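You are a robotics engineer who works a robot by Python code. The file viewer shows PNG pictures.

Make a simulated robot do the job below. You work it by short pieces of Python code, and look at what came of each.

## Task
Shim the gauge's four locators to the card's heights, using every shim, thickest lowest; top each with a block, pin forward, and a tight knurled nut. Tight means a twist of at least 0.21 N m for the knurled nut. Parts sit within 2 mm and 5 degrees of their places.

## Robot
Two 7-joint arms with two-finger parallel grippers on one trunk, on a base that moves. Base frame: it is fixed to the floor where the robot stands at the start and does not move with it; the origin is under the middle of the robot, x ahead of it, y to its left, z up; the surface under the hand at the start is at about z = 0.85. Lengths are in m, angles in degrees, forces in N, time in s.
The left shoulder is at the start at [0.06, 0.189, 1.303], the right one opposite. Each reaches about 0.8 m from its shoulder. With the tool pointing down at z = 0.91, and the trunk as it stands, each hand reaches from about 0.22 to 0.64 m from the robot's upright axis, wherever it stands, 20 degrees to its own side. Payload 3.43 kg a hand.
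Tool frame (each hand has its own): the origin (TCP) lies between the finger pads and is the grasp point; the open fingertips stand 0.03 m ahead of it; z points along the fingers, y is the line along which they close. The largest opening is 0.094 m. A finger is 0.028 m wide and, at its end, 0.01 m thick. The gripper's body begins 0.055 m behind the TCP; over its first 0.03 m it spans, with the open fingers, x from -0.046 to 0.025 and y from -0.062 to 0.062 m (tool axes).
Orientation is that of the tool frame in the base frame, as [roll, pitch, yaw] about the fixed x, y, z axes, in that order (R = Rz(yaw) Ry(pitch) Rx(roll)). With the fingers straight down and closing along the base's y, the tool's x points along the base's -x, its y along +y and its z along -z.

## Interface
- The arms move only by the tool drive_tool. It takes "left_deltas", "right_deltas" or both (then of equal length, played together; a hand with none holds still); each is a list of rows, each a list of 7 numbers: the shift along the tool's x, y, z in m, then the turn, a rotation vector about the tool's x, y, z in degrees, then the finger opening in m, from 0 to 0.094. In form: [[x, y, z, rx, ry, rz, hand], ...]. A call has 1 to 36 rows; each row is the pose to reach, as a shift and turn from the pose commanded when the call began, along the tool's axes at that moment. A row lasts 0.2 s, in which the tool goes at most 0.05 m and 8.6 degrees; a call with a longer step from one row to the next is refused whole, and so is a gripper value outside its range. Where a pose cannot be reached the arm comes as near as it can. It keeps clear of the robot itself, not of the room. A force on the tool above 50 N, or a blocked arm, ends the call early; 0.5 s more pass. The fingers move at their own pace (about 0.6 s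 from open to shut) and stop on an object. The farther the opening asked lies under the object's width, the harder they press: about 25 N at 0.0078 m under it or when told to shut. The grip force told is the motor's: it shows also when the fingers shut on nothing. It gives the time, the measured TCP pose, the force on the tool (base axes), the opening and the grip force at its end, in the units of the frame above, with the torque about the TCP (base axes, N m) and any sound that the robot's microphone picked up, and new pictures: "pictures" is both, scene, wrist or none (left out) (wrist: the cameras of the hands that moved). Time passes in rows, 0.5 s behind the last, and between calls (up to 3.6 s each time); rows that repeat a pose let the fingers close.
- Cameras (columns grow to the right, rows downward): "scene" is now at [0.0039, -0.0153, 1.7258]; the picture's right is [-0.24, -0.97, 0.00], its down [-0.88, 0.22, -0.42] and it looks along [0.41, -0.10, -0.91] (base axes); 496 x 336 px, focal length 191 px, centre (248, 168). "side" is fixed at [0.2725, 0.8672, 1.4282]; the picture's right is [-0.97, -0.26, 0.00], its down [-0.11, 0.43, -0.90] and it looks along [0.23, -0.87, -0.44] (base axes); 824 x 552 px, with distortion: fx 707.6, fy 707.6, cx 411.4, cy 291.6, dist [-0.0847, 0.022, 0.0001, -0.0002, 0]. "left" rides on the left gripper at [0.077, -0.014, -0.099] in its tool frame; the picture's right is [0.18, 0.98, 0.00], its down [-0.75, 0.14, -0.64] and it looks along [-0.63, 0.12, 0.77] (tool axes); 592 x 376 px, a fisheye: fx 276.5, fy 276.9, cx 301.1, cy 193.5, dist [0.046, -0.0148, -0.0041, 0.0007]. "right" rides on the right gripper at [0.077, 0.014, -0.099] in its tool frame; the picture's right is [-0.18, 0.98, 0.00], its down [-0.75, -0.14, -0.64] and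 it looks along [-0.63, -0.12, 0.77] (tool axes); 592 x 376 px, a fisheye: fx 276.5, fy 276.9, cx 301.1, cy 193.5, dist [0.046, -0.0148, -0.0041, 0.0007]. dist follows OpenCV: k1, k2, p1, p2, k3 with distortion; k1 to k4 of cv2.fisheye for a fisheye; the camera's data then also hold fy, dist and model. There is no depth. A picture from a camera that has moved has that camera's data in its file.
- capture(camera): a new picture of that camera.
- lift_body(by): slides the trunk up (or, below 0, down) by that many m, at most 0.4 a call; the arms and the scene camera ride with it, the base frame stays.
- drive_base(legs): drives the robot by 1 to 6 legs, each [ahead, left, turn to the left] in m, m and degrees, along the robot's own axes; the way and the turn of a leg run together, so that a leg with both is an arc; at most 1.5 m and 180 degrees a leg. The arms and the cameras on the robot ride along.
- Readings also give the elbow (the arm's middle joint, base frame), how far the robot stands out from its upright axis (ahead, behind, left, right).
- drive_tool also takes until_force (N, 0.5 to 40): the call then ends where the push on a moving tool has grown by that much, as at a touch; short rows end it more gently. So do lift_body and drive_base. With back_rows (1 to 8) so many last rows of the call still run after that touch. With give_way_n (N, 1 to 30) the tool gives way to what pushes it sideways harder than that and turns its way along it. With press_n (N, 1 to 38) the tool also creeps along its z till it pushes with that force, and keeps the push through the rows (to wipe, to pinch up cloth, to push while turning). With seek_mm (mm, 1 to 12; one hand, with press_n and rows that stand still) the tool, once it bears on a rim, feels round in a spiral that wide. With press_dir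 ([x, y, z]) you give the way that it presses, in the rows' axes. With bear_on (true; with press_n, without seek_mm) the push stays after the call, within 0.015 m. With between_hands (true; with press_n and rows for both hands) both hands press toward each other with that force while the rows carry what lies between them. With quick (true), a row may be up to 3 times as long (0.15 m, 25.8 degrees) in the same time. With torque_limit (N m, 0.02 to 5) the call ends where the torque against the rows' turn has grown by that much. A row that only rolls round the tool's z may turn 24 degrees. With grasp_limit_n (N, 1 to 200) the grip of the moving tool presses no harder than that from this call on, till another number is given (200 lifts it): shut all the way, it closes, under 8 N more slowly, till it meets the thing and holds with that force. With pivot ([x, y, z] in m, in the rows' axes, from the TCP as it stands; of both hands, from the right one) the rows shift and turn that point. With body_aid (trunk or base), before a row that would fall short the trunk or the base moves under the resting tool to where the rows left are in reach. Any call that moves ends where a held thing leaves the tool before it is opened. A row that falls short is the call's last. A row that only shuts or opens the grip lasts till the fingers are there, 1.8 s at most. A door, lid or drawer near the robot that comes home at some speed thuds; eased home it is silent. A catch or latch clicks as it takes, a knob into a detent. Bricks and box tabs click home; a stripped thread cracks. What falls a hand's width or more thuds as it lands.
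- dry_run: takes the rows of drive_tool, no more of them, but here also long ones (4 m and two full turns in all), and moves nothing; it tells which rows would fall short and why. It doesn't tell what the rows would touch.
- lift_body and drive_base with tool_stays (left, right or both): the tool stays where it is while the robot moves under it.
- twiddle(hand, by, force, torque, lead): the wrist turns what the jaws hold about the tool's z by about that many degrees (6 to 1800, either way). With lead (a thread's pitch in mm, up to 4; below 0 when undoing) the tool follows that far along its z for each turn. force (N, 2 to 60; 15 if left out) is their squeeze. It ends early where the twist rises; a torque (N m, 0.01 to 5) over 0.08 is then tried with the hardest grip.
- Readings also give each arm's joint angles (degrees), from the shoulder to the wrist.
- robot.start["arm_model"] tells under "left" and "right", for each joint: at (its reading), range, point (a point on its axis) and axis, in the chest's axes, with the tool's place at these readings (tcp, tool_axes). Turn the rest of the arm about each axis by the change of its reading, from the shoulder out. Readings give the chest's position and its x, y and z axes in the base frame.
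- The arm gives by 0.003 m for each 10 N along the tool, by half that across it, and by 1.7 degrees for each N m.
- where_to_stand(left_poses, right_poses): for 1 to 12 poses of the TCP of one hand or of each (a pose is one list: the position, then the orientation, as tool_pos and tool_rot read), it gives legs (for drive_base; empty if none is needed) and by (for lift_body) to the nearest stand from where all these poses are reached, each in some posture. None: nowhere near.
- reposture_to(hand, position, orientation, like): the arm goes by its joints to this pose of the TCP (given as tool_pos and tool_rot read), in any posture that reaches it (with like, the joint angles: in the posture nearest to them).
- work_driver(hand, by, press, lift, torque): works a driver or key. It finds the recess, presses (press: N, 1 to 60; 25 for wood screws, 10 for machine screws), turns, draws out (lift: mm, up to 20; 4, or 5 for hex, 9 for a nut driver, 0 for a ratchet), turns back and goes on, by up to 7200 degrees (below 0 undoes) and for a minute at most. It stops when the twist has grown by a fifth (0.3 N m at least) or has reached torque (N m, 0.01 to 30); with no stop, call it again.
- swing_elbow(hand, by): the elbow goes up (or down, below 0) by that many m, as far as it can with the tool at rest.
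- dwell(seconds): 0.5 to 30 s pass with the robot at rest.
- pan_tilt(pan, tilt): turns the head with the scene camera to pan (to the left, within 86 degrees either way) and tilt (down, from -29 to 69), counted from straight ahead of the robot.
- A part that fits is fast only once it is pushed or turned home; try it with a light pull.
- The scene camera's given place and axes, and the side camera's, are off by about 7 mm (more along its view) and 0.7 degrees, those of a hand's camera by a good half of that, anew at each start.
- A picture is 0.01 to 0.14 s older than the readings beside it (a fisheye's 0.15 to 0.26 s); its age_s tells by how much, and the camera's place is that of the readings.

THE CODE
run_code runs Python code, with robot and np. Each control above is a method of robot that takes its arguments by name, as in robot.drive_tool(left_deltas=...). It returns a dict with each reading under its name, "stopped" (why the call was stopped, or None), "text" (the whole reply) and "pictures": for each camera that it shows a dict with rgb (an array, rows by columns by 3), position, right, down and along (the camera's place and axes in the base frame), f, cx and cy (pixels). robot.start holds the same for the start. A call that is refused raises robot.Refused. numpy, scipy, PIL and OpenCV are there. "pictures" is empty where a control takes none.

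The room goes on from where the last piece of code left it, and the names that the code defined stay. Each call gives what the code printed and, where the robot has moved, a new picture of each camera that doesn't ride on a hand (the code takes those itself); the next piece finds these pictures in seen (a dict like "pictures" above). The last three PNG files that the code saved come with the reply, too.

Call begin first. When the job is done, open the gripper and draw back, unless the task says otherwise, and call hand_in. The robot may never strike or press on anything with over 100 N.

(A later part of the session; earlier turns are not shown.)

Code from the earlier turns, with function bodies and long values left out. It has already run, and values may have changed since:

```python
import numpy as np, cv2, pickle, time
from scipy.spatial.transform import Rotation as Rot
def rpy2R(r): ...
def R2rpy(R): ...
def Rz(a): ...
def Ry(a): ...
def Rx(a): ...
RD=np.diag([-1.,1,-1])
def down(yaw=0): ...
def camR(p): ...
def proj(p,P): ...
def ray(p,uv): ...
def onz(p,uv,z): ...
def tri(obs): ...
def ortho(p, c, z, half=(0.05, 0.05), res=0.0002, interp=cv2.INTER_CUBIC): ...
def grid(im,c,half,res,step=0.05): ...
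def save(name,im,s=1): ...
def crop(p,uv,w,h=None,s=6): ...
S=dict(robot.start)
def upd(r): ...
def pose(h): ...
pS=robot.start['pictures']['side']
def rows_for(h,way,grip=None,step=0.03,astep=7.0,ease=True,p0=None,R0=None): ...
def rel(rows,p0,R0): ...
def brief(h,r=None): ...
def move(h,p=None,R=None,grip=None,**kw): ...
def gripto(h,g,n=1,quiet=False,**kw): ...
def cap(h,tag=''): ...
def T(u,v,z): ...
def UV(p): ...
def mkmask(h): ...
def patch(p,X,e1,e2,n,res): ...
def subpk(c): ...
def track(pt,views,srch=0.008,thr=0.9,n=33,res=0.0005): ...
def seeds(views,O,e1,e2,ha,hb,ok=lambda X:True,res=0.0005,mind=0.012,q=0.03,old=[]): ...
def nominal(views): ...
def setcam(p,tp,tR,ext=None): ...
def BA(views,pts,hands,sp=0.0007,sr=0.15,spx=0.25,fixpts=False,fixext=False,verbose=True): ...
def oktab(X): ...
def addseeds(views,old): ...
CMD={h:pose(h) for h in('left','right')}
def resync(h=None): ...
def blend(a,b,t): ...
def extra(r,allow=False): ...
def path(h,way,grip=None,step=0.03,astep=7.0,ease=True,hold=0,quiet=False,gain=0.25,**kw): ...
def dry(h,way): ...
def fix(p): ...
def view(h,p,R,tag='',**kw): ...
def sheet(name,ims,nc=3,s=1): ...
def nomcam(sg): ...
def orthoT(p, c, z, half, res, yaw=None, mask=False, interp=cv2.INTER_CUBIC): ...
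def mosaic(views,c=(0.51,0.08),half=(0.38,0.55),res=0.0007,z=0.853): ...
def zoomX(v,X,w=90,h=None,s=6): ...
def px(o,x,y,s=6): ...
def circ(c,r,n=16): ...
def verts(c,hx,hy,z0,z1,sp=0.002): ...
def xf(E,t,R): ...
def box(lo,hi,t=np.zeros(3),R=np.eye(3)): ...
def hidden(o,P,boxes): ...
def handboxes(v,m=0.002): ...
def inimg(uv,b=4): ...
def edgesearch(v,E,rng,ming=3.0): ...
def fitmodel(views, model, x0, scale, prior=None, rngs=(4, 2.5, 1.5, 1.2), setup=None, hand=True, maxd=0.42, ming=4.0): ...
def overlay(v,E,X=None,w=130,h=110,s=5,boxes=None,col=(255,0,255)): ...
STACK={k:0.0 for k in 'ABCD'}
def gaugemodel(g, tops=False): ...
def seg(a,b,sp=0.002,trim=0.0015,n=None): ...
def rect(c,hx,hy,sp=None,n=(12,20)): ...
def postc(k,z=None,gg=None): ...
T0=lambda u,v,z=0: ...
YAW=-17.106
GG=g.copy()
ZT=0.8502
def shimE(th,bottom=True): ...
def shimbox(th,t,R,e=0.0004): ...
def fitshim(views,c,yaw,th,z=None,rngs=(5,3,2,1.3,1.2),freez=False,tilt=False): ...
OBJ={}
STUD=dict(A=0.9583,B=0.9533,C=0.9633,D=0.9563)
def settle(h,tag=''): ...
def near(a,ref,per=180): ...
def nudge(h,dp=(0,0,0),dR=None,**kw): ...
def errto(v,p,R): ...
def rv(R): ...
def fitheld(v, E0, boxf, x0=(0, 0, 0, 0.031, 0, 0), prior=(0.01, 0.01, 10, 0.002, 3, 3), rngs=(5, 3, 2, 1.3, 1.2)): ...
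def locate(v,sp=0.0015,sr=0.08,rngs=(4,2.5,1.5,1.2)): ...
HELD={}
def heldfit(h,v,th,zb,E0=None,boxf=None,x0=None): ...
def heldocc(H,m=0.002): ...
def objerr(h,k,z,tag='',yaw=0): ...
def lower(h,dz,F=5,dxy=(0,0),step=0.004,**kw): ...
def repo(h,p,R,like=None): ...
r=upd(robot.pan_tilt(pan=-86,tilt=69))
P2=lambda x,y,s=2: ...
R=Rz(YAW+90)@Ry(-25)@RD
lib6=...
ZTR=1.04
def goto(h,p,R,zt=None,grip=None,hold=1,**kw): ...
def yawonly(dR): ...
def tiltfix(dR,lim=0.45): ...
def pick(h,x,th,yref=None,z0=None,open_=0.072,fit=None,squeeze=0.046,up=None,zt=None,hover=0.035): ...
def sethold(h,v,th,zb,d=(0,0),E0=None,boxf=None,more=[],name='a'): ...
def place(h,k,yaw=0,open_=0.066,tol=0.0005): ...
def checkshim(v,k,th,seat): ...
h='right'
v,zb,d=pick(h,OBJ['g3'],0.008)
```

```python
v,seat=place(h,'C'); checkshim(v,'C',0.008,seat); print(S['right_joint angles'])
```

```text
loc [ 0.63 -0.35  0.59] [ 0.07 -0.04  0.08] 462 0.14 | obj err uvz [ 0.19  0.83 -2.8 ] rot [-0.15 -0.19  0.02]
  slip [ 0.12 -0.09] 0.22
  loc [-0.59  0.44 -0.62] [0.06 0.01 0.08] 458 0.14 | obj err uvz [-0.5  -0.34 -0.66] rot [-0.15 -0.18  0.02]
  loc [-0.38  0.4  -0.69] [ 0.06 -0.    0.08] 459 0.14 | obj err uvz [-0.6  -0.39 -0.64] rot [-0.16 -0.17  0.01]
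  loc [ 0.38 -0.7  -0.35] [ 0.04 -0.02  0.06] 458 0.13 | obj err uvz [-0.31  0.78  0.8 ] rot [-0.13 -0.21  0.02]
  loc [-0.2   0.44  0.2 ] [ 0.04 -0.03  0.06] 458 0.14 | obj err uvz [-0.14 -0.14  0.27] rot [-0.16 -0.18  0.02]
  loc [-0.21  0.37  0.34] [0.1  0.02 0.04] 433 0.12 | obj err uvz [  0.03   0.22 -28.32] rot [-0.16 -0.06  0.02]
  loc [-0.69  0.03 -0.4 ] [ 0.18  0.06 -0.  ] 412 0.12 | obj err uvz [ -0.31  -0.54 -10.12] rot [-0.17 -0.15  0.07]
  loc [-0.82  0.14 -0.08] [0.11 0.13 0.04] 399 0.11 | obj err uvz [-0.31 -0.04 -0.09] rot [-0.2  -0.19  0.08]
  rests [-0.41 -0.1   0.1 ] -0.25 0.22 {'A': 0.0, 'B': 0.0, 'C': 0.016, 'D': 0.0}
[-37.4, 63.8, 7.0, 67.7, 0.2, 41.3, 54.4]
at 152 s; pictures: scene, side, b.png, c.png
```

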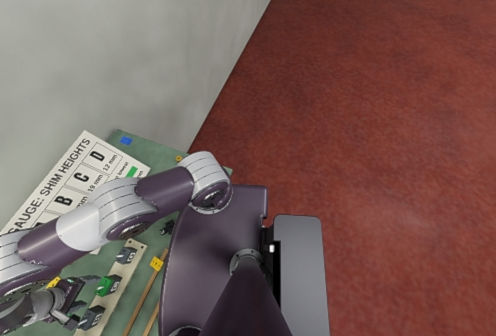

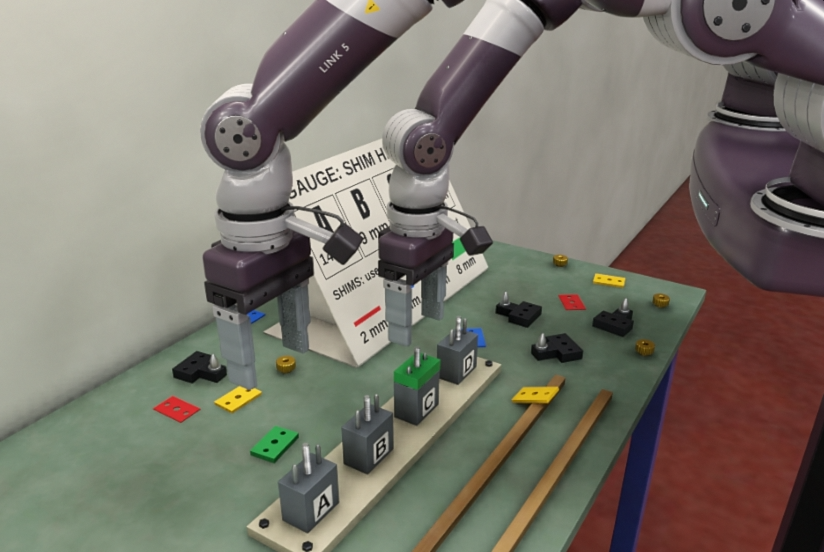

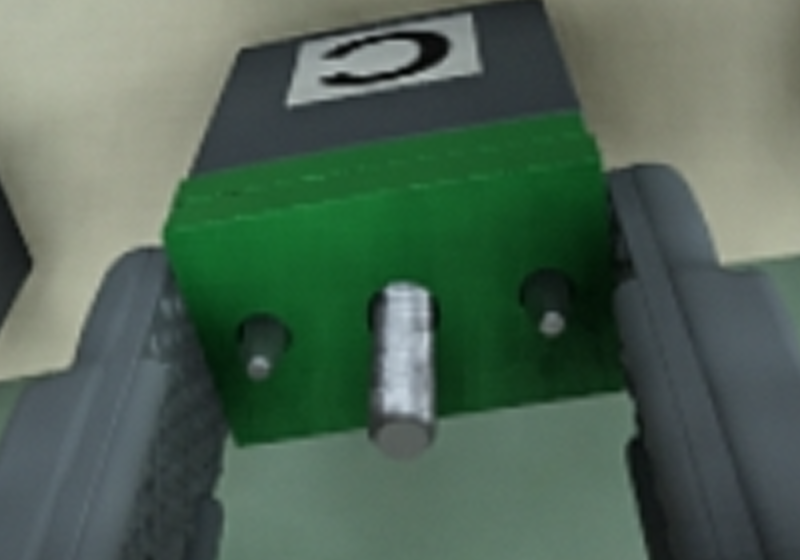

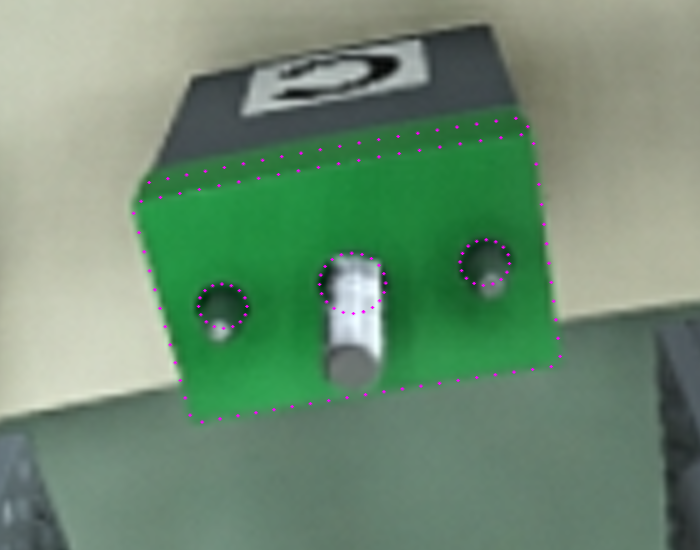

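```python
upd(robot.pan_tilt(pan=-16,tilt=55))
v,zb,d=pick(h,OBJ['b1'],0.003)
sethold(h,v,0.003,zb,d);
```

```text
seen [0.4458 0.0252] 34.4 116 0.17
  err [ 0.6 -0.7 -6.3] [ 0.21 -0.17 -0.11]
   >> stopped in row 5 (right hand): the force on the tool changed by as much as was asked; the commanded pose now lies on the row's line, as far along as the tool got
r pos [ 0.4342 -0.1077  0.8805] rot [-179.9, -0.2, -162.5] F [0.2, -0.3, 0.0] T [0.05, 0.02, 0.0] w 0.0724 gf 0.0 STOP: stopped in row 5 (right hand): the force on the tool changed by as much as was asked; the commanded pose now lies on the row's line, as far along as the tool got
  in tool [ 0.1  0.7 30.3] F [-0.49, 0.01, 0.11]
r pos [ 0.4338 -0.108   0.8807] rot [179.8, 0.0, -162.5] F [-0.1, 0.2, -0.1] T [-0.02, 0.02, 0.02] w 0.0549 gf 21.3 
  held [ 0.17  0.62 29.97] [ 0.14  0.04 -0.09] 93 0.13 w 0.0549
at 165 s; pictures: scene, side, p0.png, a.png
```

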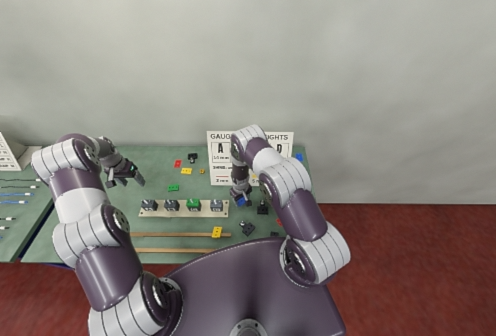

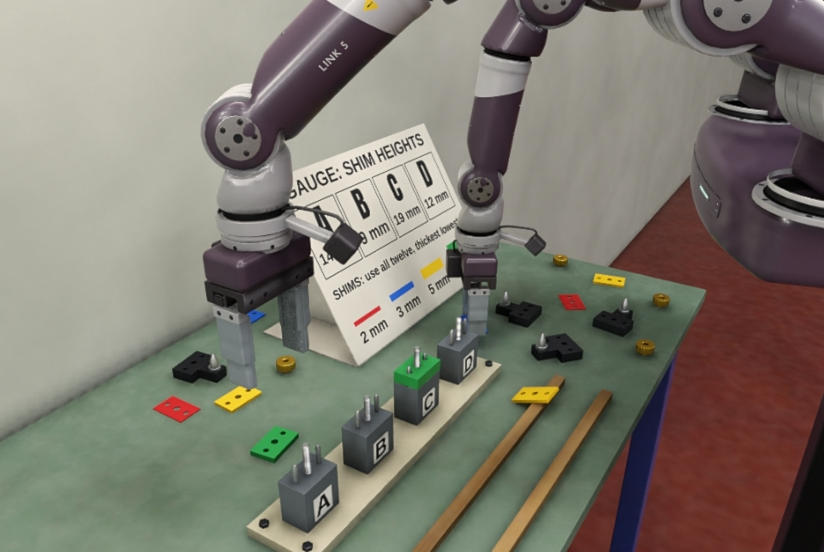

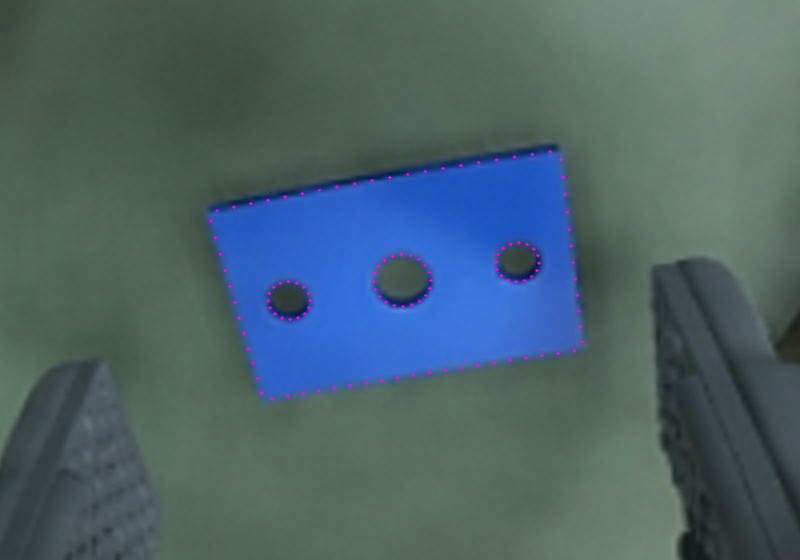

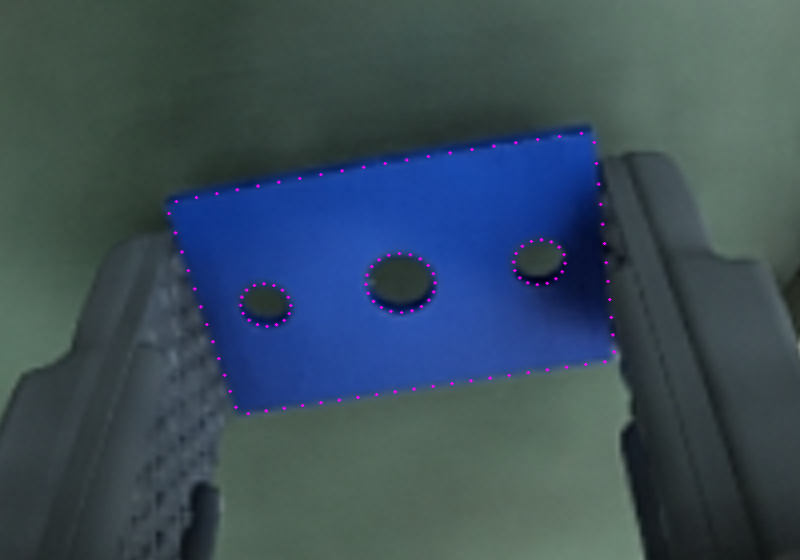

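```python
v,seat=place(h,'C'); checkshim(v,'C',0.003,seat)
VY=[view(h,T(0.30,0.13,1.02),down(YAW)),view(h,T(0.28,0.13,0.99),down(YAW+70))]
sheet('a',[crop(q,proj(q,T(0.283,0.135,0.87)),160,130,5)[0] for q in VY]); print(S['right_joint angles'])
```

```text
loc [-0.71  0.48  0.3 ] [0.03 0.06 0.02] 460 0.13 | obj err uvz [-0.    1.51 -2.71] rot [-0.22 -0.05  0.07]
  slip [ 0.08 -0.08] 0.2
  loc [ 0.41  0.37 -0.54] [ 0.06 -0.03  0.02] 458 0.13 | obj err uvz [ 0.17  0.21 -0.54] rot [-0.23 -0.06  0.07]
  loc [-0.3  -0.06 -0.32] [0.04 0.05 0.03] 436 0.12 | obj err uvz [  0.2   -0.62 -18.11] rot [-0.22 -0.08  0.07]
  loc [ 0.38 -0.56 -0.41] [0.06 0.1  0.01] 410 0.12 | obj err uvz [-0.41  0.43 -2.28] rot [-0.22 -0.13  0.07]
  loc [-0.54 -0.81 -0.63] [ 0.08  0.12 -0.02] 408 0.11 | obj err uvz [-0.19 -0.1   0.04] rot [-0.21 -0.12  0.07]
  rests [-0.24  0.05  0.48] -0.03 0.2 {'A': 0.0, 'B': 0.0, 'C': 0.019, 'D': 0.0}
61 aim [0.325 0.036 1.02 ] err [-0.9 -0.8  0.1] rot [-0.23  0.02  0.05]
62 aim [0.3059 0.0419 0.99  ] err [ 1.1 -1.1 -0.8] rot [-0.26 -0.1  -0.19]
[-43.2, 41.0, 31.2, 100.5, -1.8, 7.2, -7.7]
at 185 s; pictures: scene, side, b.png, c.png, a.png
```

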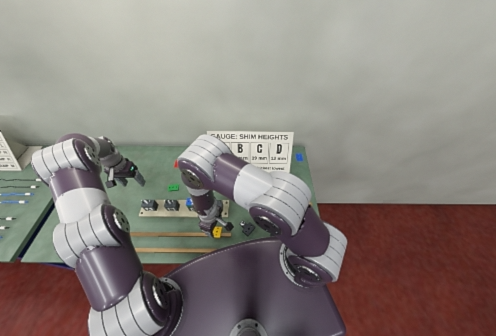

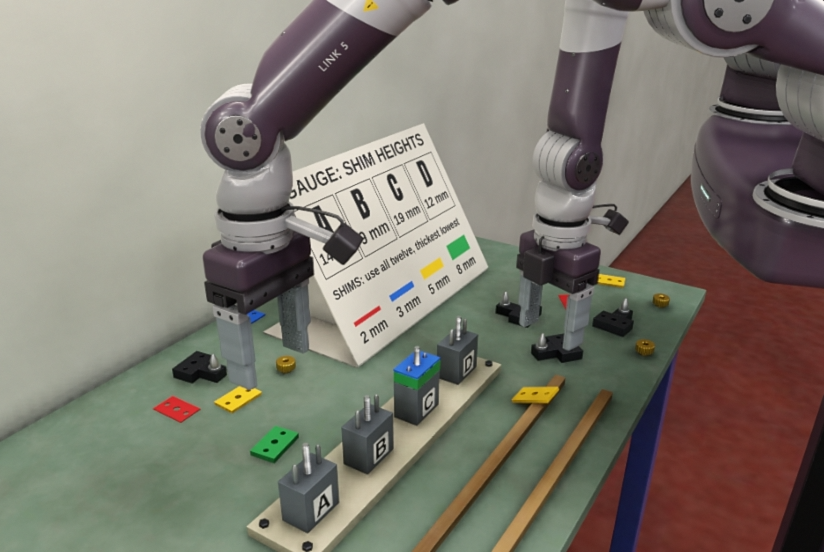

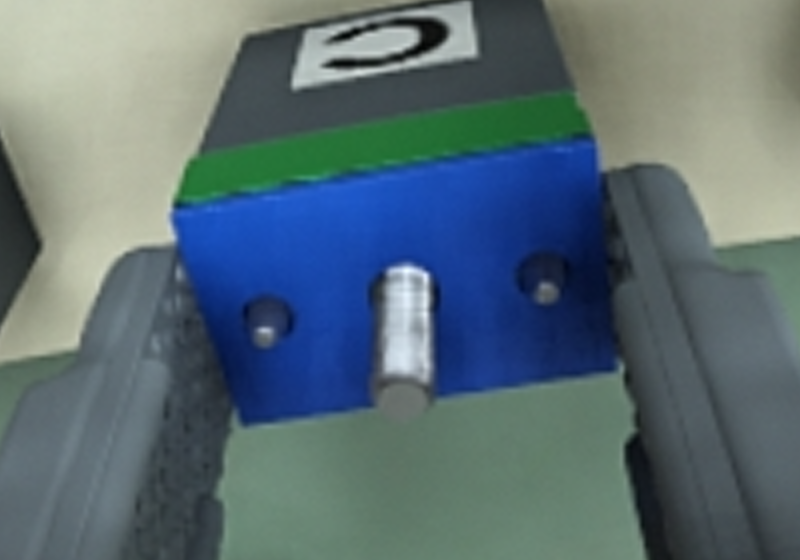

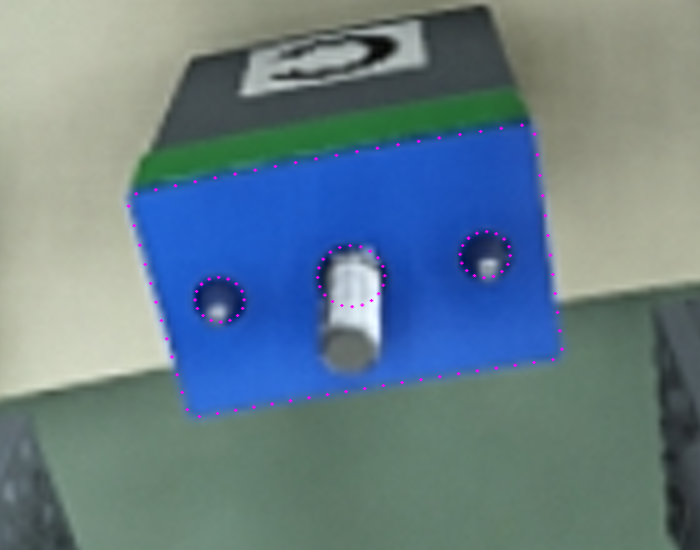

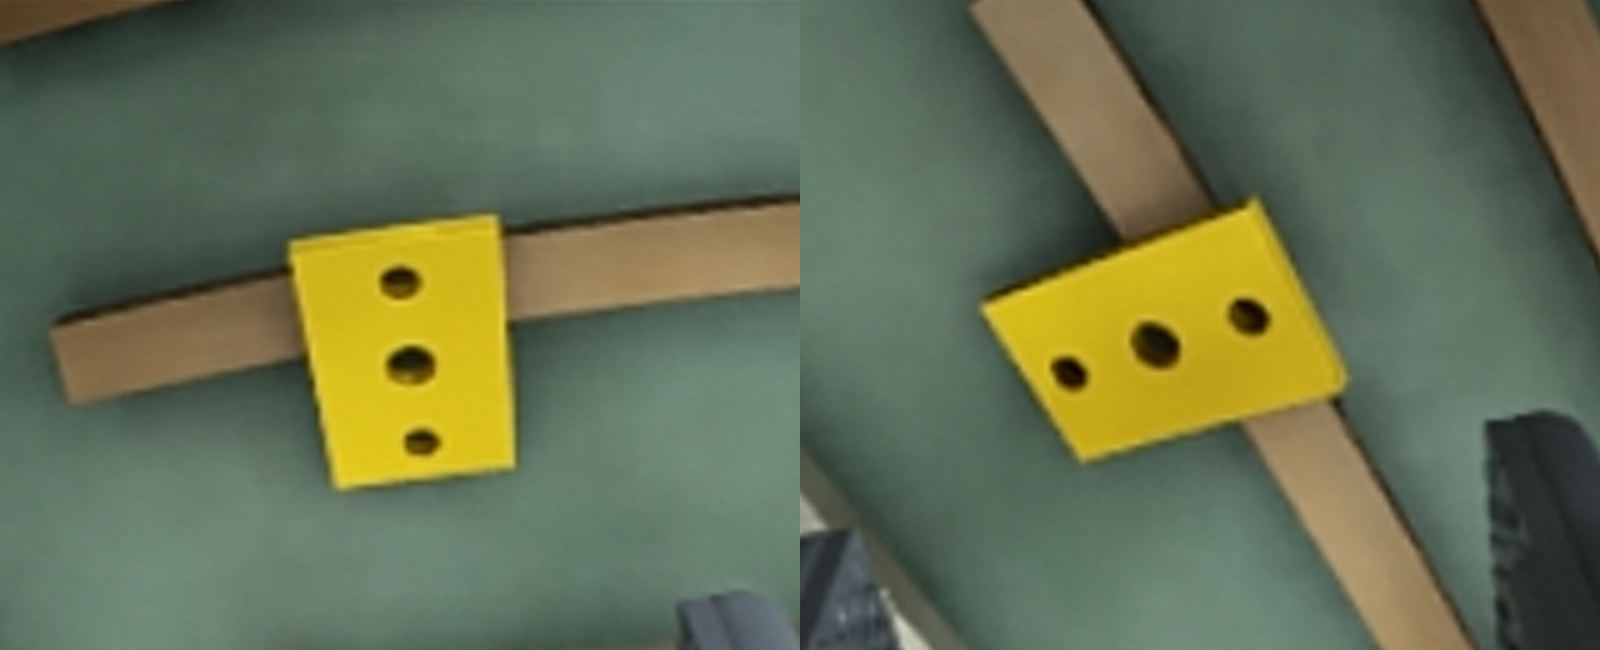

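```python
os_=[crop(q,proj(q,T(0.283,0.135,0.87)),160,130,5)[1] for q in VY]
def pq(j,x,y): return (VY[j],np.array(os_[j])+(np.array([x%800,y])-2)/5)
pp={}
for n,(a,b) in dict(h1=((400,282),(1250,316)),h0=((410,364),(1156,345)),h2=((421,442),(1070,372)),c1=((335,488),(983,305)),c2=((515,467),(1083,462)),rail=((72,404),(972,9))).items():
    X,e=tri([pq(0,*a),pq(1,*b)]); pp[n]=X; print(n,UV(X),np.abs(e).max())
x,i=fitshim(VY,pp['h0'],YAW+90,0.005,z=pp['h0'][2]-0.005,freez=True,tilt=True,rngs=(8,6,4,3,2,1.3,1.2))
print(UV([x[0],x[1],x[3]]),x[2]-YAW,x[4:],i['med'])
sheet('a',[overlay(q,i['E'],None,130,110,6,i['B']) for q in VY]); XY3=x
```

```text
h1 [0.2739 0.136  0.8738] 0.27
h0 [0.2912 0.1348 0.8669] 0.5
h2 [0.3091 0.1338 0.8593] 0.32
c1 [0.3157 0.1152 0.858 ] 0.09
c2 [0.318  0.1511 0.8569] 0.14
rail [0.2859 0.0708 0.866 ] 0.31
[0.2897 0.1346 0.8628] 86.14760182907486 [21.6554  2.707 ] 0.2080307992000755
at 185 s; pictures: a.png
```

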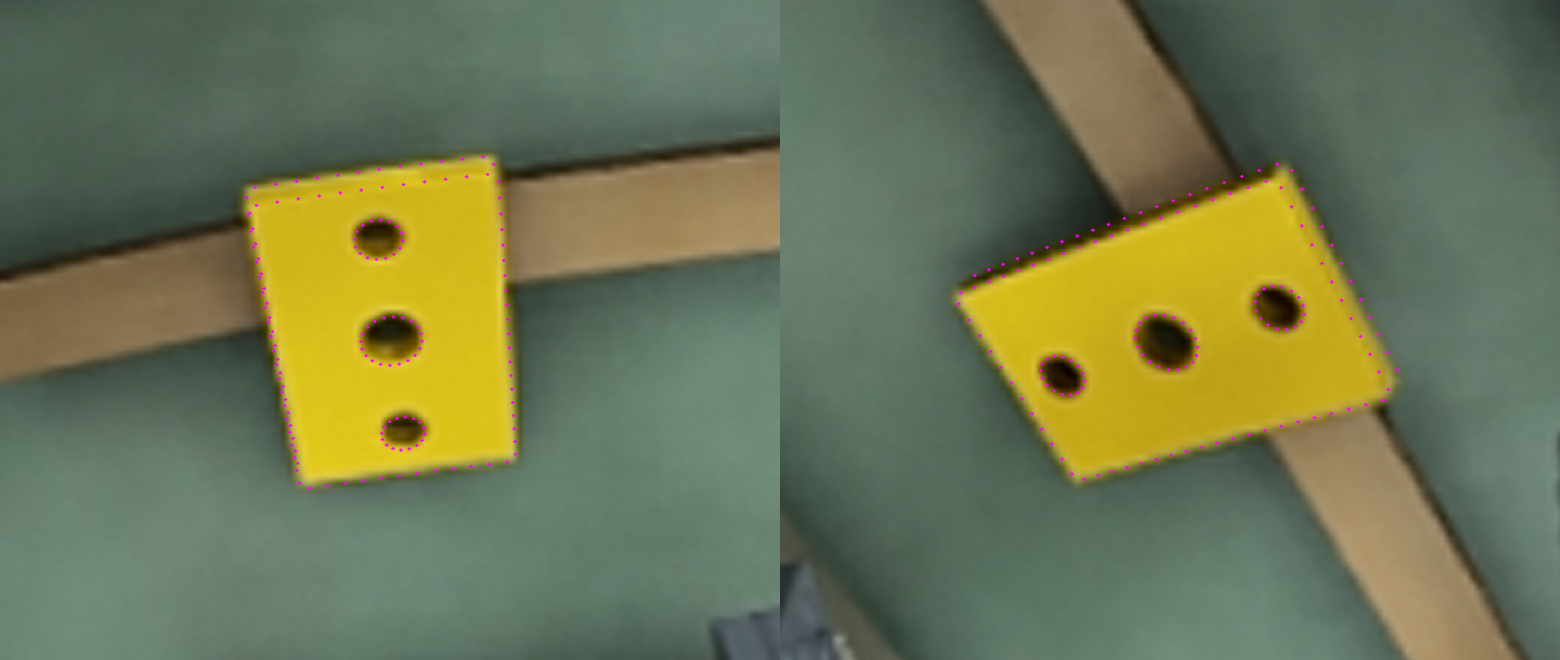

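```python
def tiltpose(x,back):
    Rs=Rz(x[2])@Rx(x[4])@Ry(x[5]*0.5); R=np.c_[Rs[:,1],Rs[:,0],-Rs[:,2]]
    return np.array([x[0],x[1],x[3]])+Rs[:,2]*(0.03+back),R
p,R=tiltpose(XY3,0.05); print(UV(p),R2rpy(R),np.linalg.det(R))
path(h,[(T(0.30,0.134,1.03),down(YAW)),(T(0.31,0.134,1.0),R),(p,R)],grip=0.052,hold=1); print(S['right_joint angles'])
v=settle(h)
x,i=fitshim(VY+[v],XY3,XY3[2],0.005,z=XY3[3],freez=True,tilt=True,rngs=(8,6,4,3,2,1.3,1.2)); print(x,i['med'])
save('a',overlay(v,i['E'],None,200,150,5,i['B']))
```

```text
[0.3192 0.1345 0.9371] [-178.6465  -21.6554  159.0416] 0.9999999999999999
r pos [0.3434 0.033  0.9382] rot [-178.6, -21.5, 159.1] F [-0.4, -0.3, 0.0] T [0.01, -0.02, 0.03] w 0.0522 gf 0.1 
[-29.4, 59.6, 26.9, 77.4, 28.0, 34.5, 24.2]
[ 0.3167  0.0433 69.1815  0.8629 22.3661  2.1884] 0.21049864866804063
at 190 s; pictures: scene, side, a.png
```

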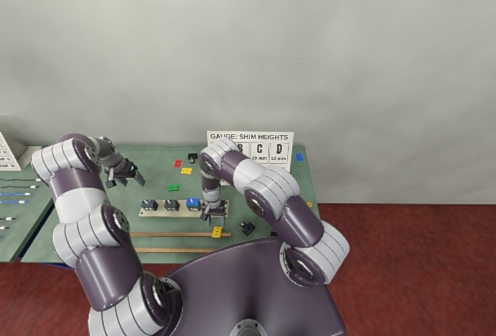

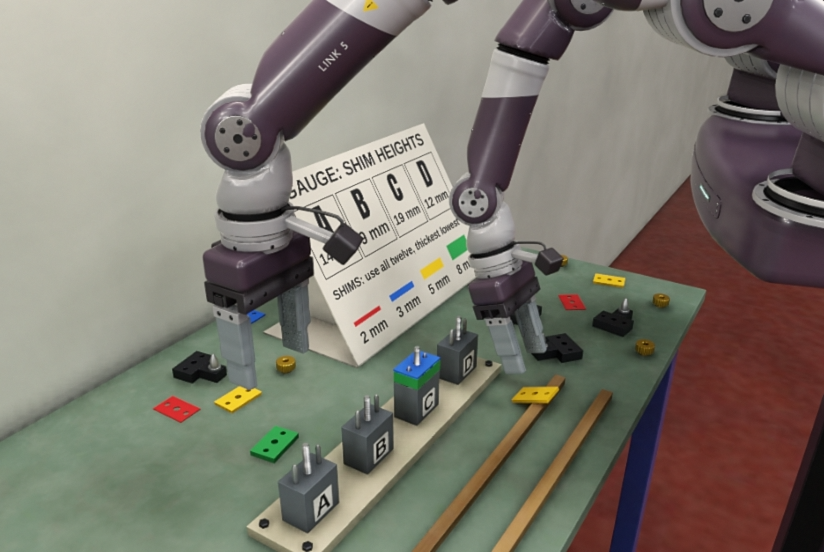

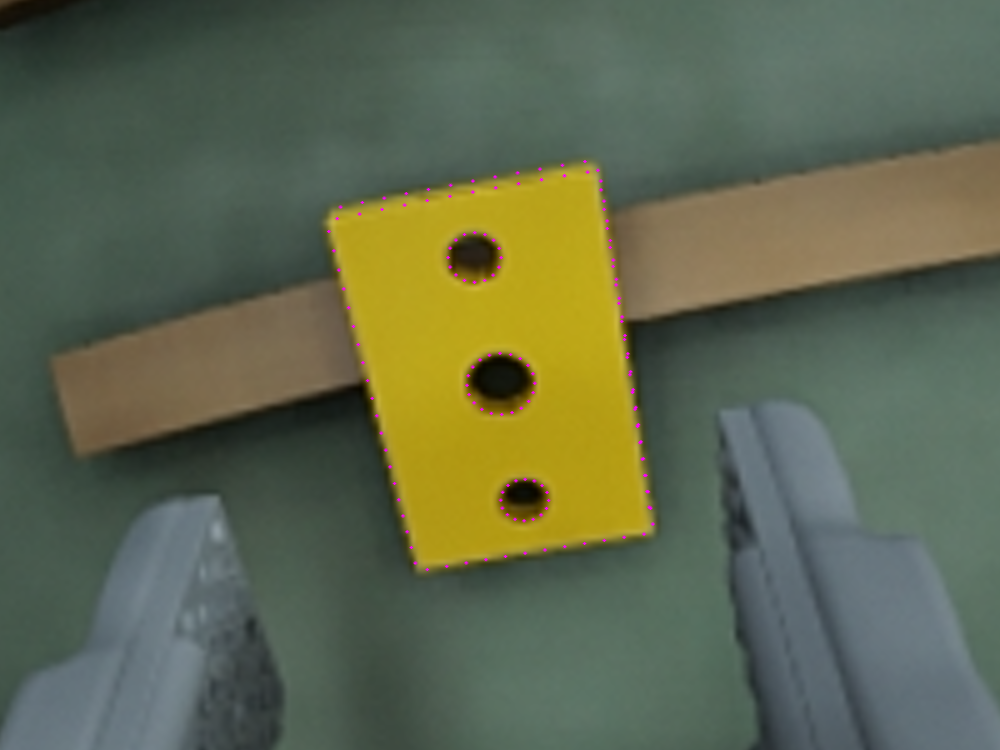

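```python
XY3=x
p,R=tiltpose(XY3,0.008); dp,dR=errto(v,p,R); r=nudge(h,dp,dR,until_force=4,step=0.008,ease=False,hold=1,quiet=False)
v=settle(h); p,R=tiltpose(XY3,0.0012); dp,dR=errto(v,p,R); print(dp,rv(dR))
r=nudge(h,dp,None,until_force=2.5,step=0.001,ease=False,hold=1,quiet=False)
if r['stopped']: nudge(h,-R[:,2]*0.0006,hold=1)
v=settle(h); x,i=fitshim([v],XY3,XY3[2],0.005,z=XY3[3],freez=False,tilt=True,rngs=(8,6,4,3,2,1.3,1.2))
d=v['etR'].T@(np.array([x[0],x[1],x[3]])-v['etp']); print(d*1000,x)
save('b',overlay(v,i['E'],None,200,150,4,i['B']))
if 0.029<d[2]<0.033:
    gripto(h,0.026,n=2); nudge(h,[0,0,0.03],step=0.01)
    v=settle(h)
    xh,ih=fitheld(v,shimE(0.005),lambda t,R:[shimbox(0.005,t,R)],x0=(d[0],0,90,d[2],0,0),prior=(.01,.01,3,0.0006,2,2)); print(xh,ih['med'],ih['sd'])
    save('a',overlay(v,ih['E'],None,200,150,5,ih['B']))
```

```text
r pos [0.3312 0.0401 0.8957] rot [-178.9, -22.0, 159.3] F [-0.2, -0.5, 0.2] T [-0.02, 0.01, -0.02] w 0.0522 gf 0.1 
[-0.003  -0.0004 -0.0045] [ 0.0854  0.3176 -0.1148]
r pos [0.3282 0.0408 0.8908] rot [-178.9, -22.0, 159.3] F [-1.4, 1.1, 0.3] T [0.01, -0.01, 0.0] w 0.0522 gf 0.0 
[ 0.1985  0.5434 31.3533] [ 0.3174  0.0444 69.1987  0.8629 22.9259  0.7261]
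r pos [0.3271 0.0396 0.8912] rot [-178.9, -22.7, 159.2] F [0.6, -0.2, 0.8] T [0.0, 0.02, 0.0] w 0.0355 gf 24.3 
[-0.0008  0.0007 90.0245  0.0324 -0.3885  0.2913] 0.16463530108336055 [0.0002 0.0001 0.1135 0.0002 0.231  0.4617]
at 198 s; pictures: scene, side, b.png, a.png
```

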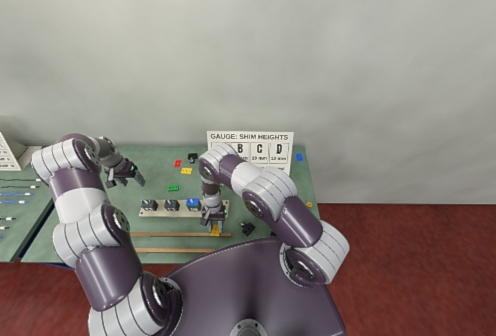

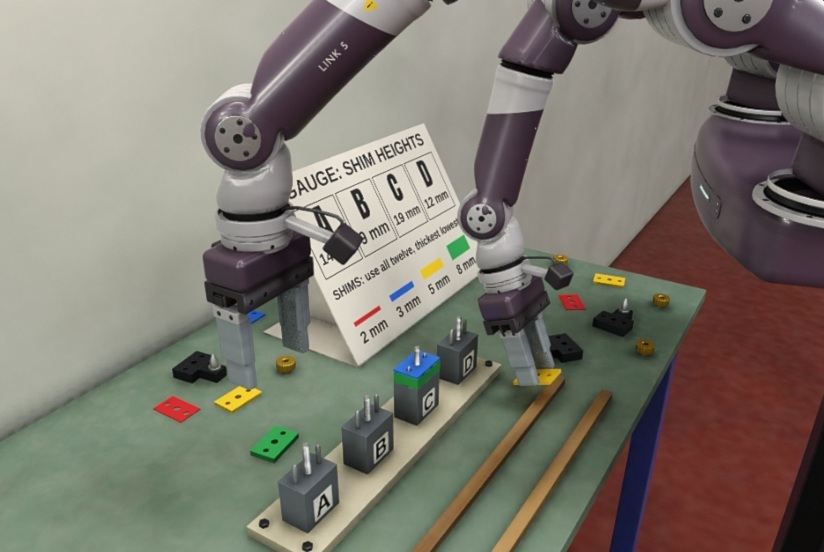

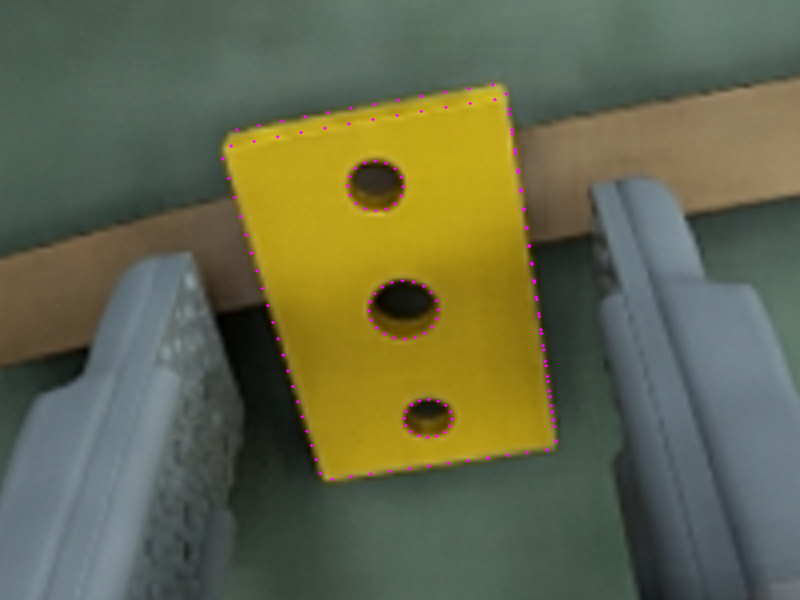

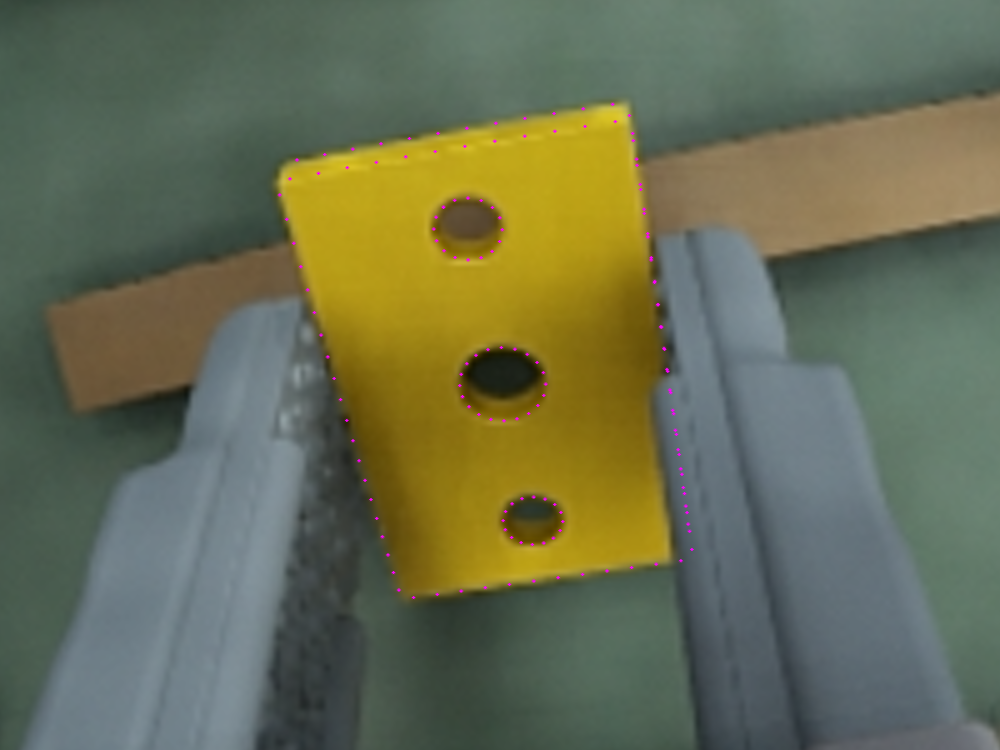

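```python
xh,ih=heldfit(h,v,0.005,0.0317,x0=(-0.0003,0.0006,90,0.0317,0,0)); print(xh)
HELD[h]=dict(t=ih['t'],R=ih['R'],th=0.005,dyaw=xh[2],E0=None,boxf=None,more=[],x=xh)
path(h,[(T(0.30,0.134,1.02),None),(T(0.31,0.134,1.04),down(YAW))],quiet=True)
v,seat=place(h,'D',open_=0.048); checkshim(v,'D',0.005,seat)
```

```text
[-0.0005  0.0007 90.0616  0.0319 -0.0669  0.0252]
  loc [ 0.83 -0.07 -0.51] [ 0.11  0.05 -0.11] 107 0.15 | obj err uvz [ 0.72  0.1  -3.57] rot [ 0.    0.09 -0.04]
  slip [-0.34 -0.04] 0.15
  loc [ 0.87 -0.63  0.27] [0.05 0.1  0.11] 105 0.17 | obj err uvz [0.51 0.17 0.32] rot [ 0.04  0.04 -0.23]
  loc [-0.24  0.38  0.86] [0.09 0.09 0.04] 100 0.13 | obj err uvz [-0.6  -0.08 -0.66] rot [ 0.13 -0.12  0.31]
  loc [ 0.84  0.81 -0.24] [0.07 0.02 0.11] 101 0.16 | obj err uvz [ 0.44 -0.04  0.03] rot [-0.01 -0.11 -0.08]
  loc [ 0.51 -0.24 -0.21] [0.06 0.11 0.05] 99 0.16 | obj err uvz [  0.37   0.4  -28.94] rot [ 0.04 -0.11 -0.07]
  loc [-0.16  0.73 -0.91] [0.05 0.13 0.02] 100 0.13 | obj err uvz [ -0.15   0.89 -17.66] rot [ 0.04 -0.16 -0.05]
  loc [ 0.66 -0.25  0.62] [0.04 0.08 0.08] 76 0.09 | obj err uvz [-0.38  0.58 -0.83] rot [ 0.04 -0.15 -0.04]
  rests [ 0.44 -0.27 -0.27] -0.1 0.23 {'A': 0.0, 'B': 0.0, 'C': 0.019, 'D': 0.005}
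at 218 s; pictures: scene, side, b.png, c.png
```

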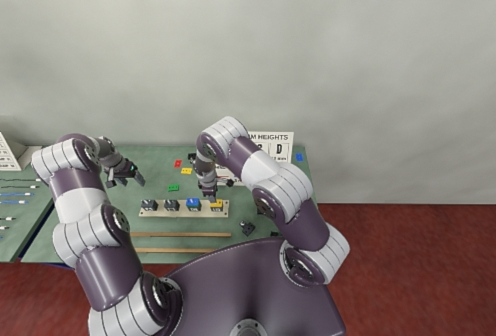

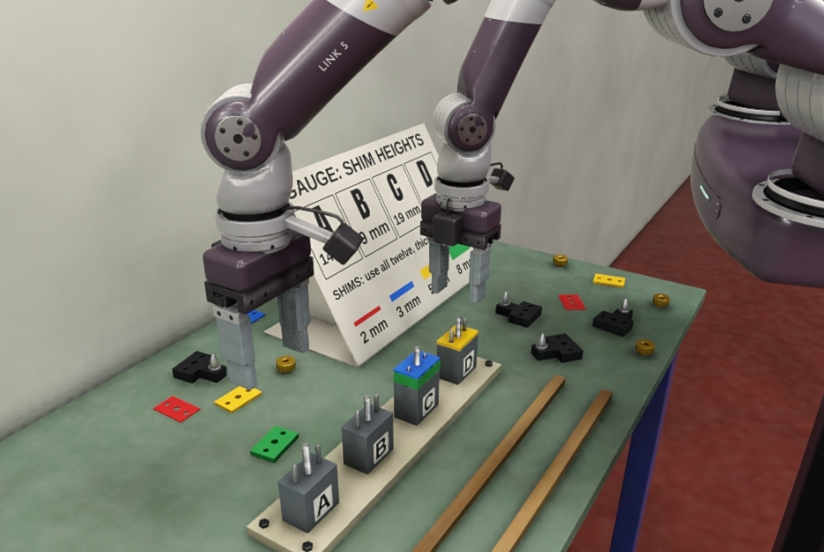

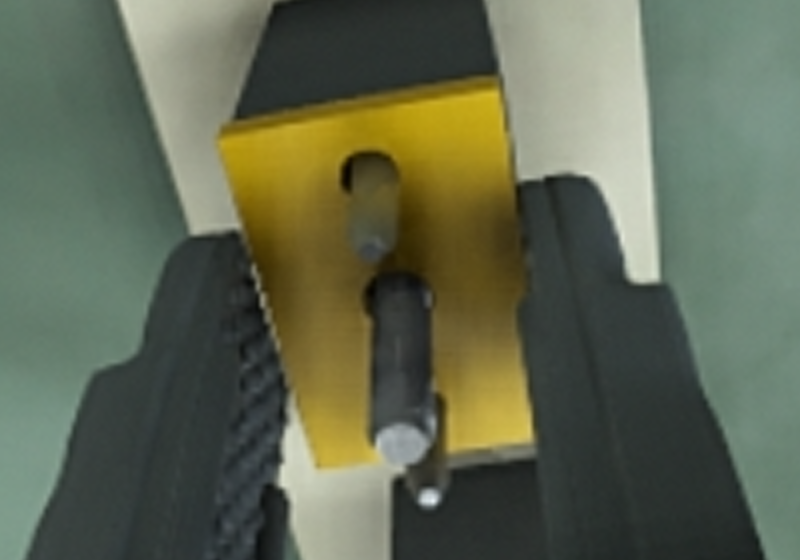

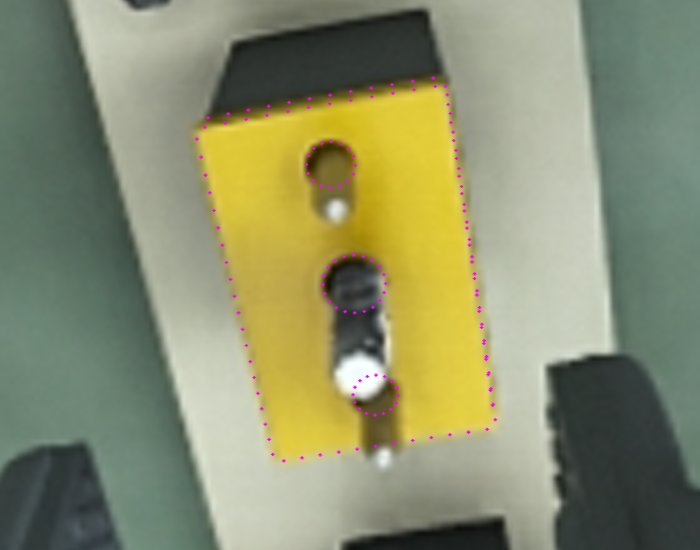

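```python
path(h,[(T(0.41,0.13,1.04),None),(T(0.40,-0.1,1.04),down(YAW))],quiet=True)
v,zb,d=pick(h,OBJ['y2'],0.005,yref=YAW-60)
xh,ih=sethold(h,v,0.005,zb,d)
if ih['med']<0.4 and S['right_gripper_width']>0.053:
    path(h,[(CMD[h][0]*[1,1,0]+[0,0,1.04],None),(T(0.40,-0.1,1.04),down(YAW))],quiet=True)
    v,seat=place(h,'D'); checkshim(v,'D',0.005,seat)
```

```text
seen [ 0.3259 -0.3001] -78.2 148 0.19
  err [ 0.6 -0.  -5.4] [-0.24  0.24  0.03]
   >> stopped in row 6 (right hand): the force on the tool changed by as much as was asked; the commanded pose now lies on the row's line, as far along as the tool got
r pos [ 0.2234 -0.3827  0.8815] rot [179.8, -0.2, 84.8] F [0.7, 0.6, 0.1] T [0.01, -0.01, 0.03] w 0.0718 gf 0.0 STOP: stopped in row 6 (right hand): the force on the tool changed by as much as was asked; the commanded pose now lies on the row's line, as far along as the tool got
  in tool [-0.2 -0.6 30.7] F [-0.16, 0.03, -0.08]
r pos [ 0.2235 -0.3826  0.8817] rot [179.9, -0.3, 84.8] F [1.3, -0.3, 0.1] T [-0.03, -0.01, -0.02] w 0.0553 gf 23.4 
  held [-0.73  0.35 30.77] [ 0.61  0.1  -0.1 ] 112 0.2 w 0.0553
  loc [-0.17 -0.36 -0.03] [ 0.04 -0.03 -0.01] 271 0.12 | obj err uvz [ 1.05 -0.46 -4.33] rot [-0.01 -0.05 -0.13]
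  slip [0.16 0.1 ] 0.23
  loc [-0.07 -0.22  0.6 ] [ 0.03 -0.02  0.04] 265 0.12 | obj err uvz [-0.43  0.09 -0.14] rot [ 0.03 -0.07 -0.11]
  loc [-0.43 -0.55  0.16] [ 0.09 -0.    0.02] 252 0.12 | obj err uvz [  0.33   0.26 -25.1 ] rot [ 0.   -0.03 -0.12]
  loc [-0.25 -0.34  0.3 ] [ 0.06  0.03 -0.03] 238 0.11 | obj err uvz [ -0.05   0.71 -11.18] rot [ 0.01 -0.   -0.09]
  loc [ 0.42  0.06 -0.28] [0.07 0.02 0.03] 231 0.11 | obj err uvz [-0.08 -0.33 -1.14] rot [-0.03 -0.03 -0.1 ]
  rests [-0.76  0.66  0.85] 0.34 0.2 {'A': 0.0, 'B': 0.0, 'C': 0.019, 'D': 0.01}
at 253 s; pictures: scene, side, a.png, b.png, c.png
```

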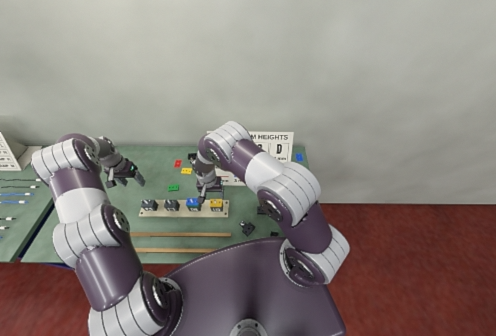

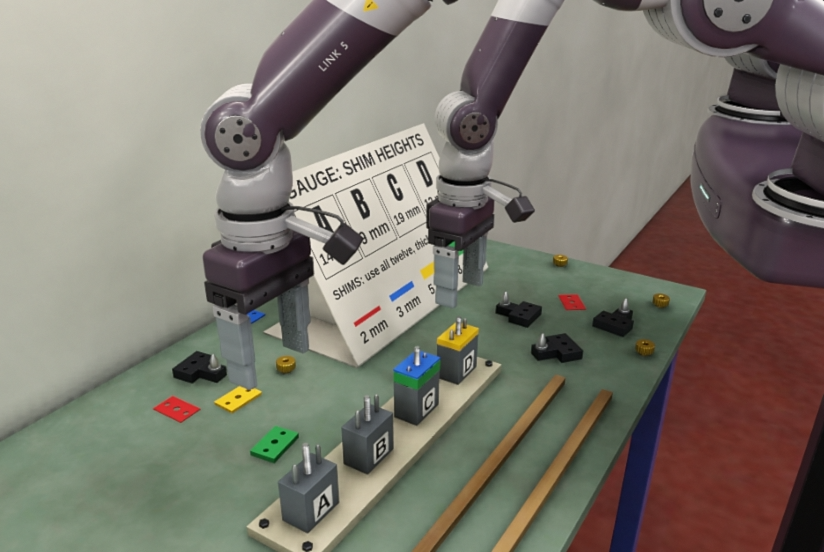

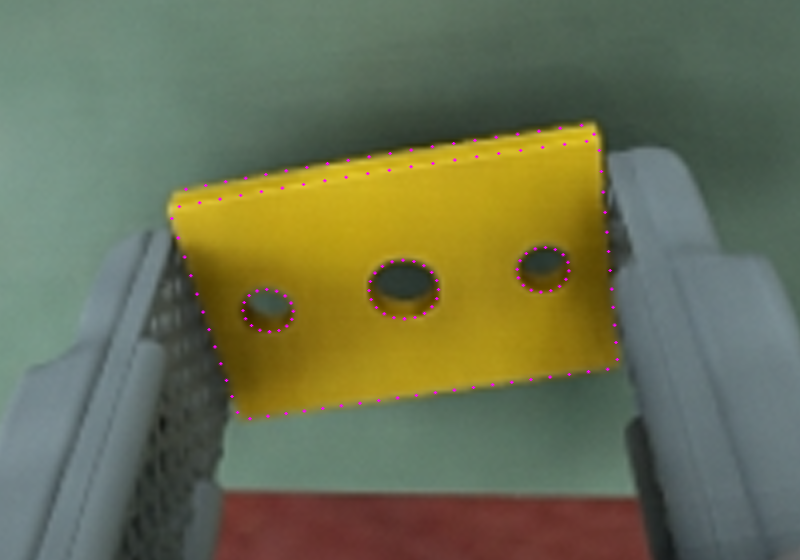

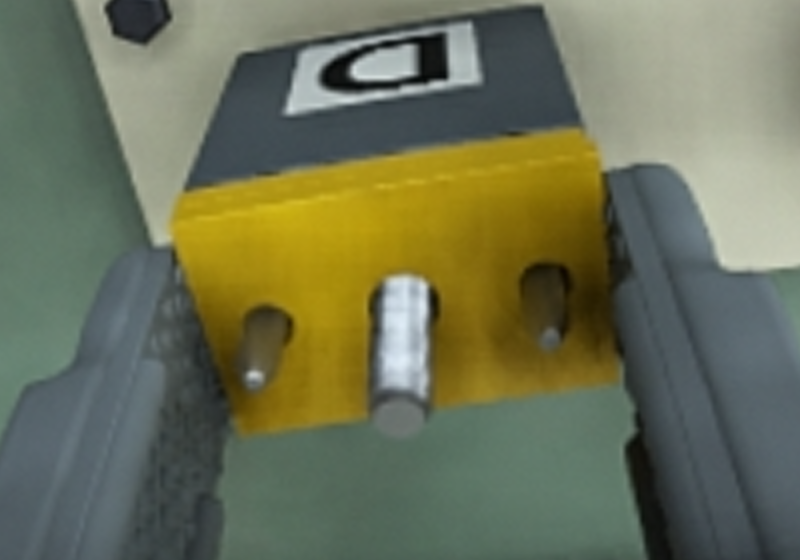

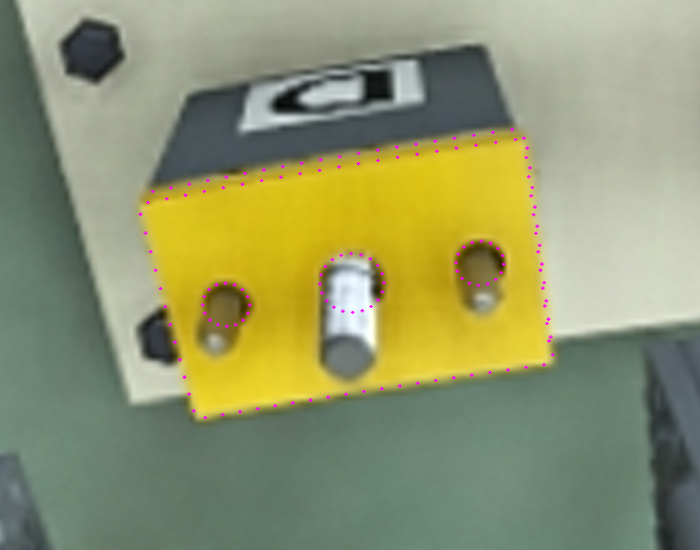

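```python
v,zb,d=pick(h,OBJ['r2'],0.002)
xh,ih=sethold(h,v,0.002,zb,d)
```

```text
seen [ 0.354  -0.1798] 35.1 116 0.2
  err [ 1.6 -1.8 -7.7] [ 0.02 -0.18  0.11]
   >> stopped in row 5 (right hand): the force on the tool changed by as much as was asked; the commanded pose now lies on the row's line, as far along as the tool got
r pos [ 0.2872 -0.2775  0.8798] rot [179.9, -0.2, -162.1] F [0.1, 0.1, 0.8] T [-0.01, -0.01, 0.0] w 0.0722 gf 0.0 STOP: stopped in row 5 (right hand): the force on the tool changed by as much as was asked; the commanded pose now lies on the row's line, as far along as the tool got
  in tool [ 0.6  1.3 29.9] F [-0.23, -0.13, -0.08]
r pos [ 0.2869 -0.2778  0.8796] rot [-179.9, 0.2, -162.3] F [-1.3, -0.7, 1.5] T [0.0, 0.04, 0.0] w 0.0551 gf 22.4 
  held [ 0.38  0.53 29.98] [-0.41  0.06 -0.06] 93 0.18 w 0.0551
at 266 s; pictures: scene, side, p0.png, a.png
```

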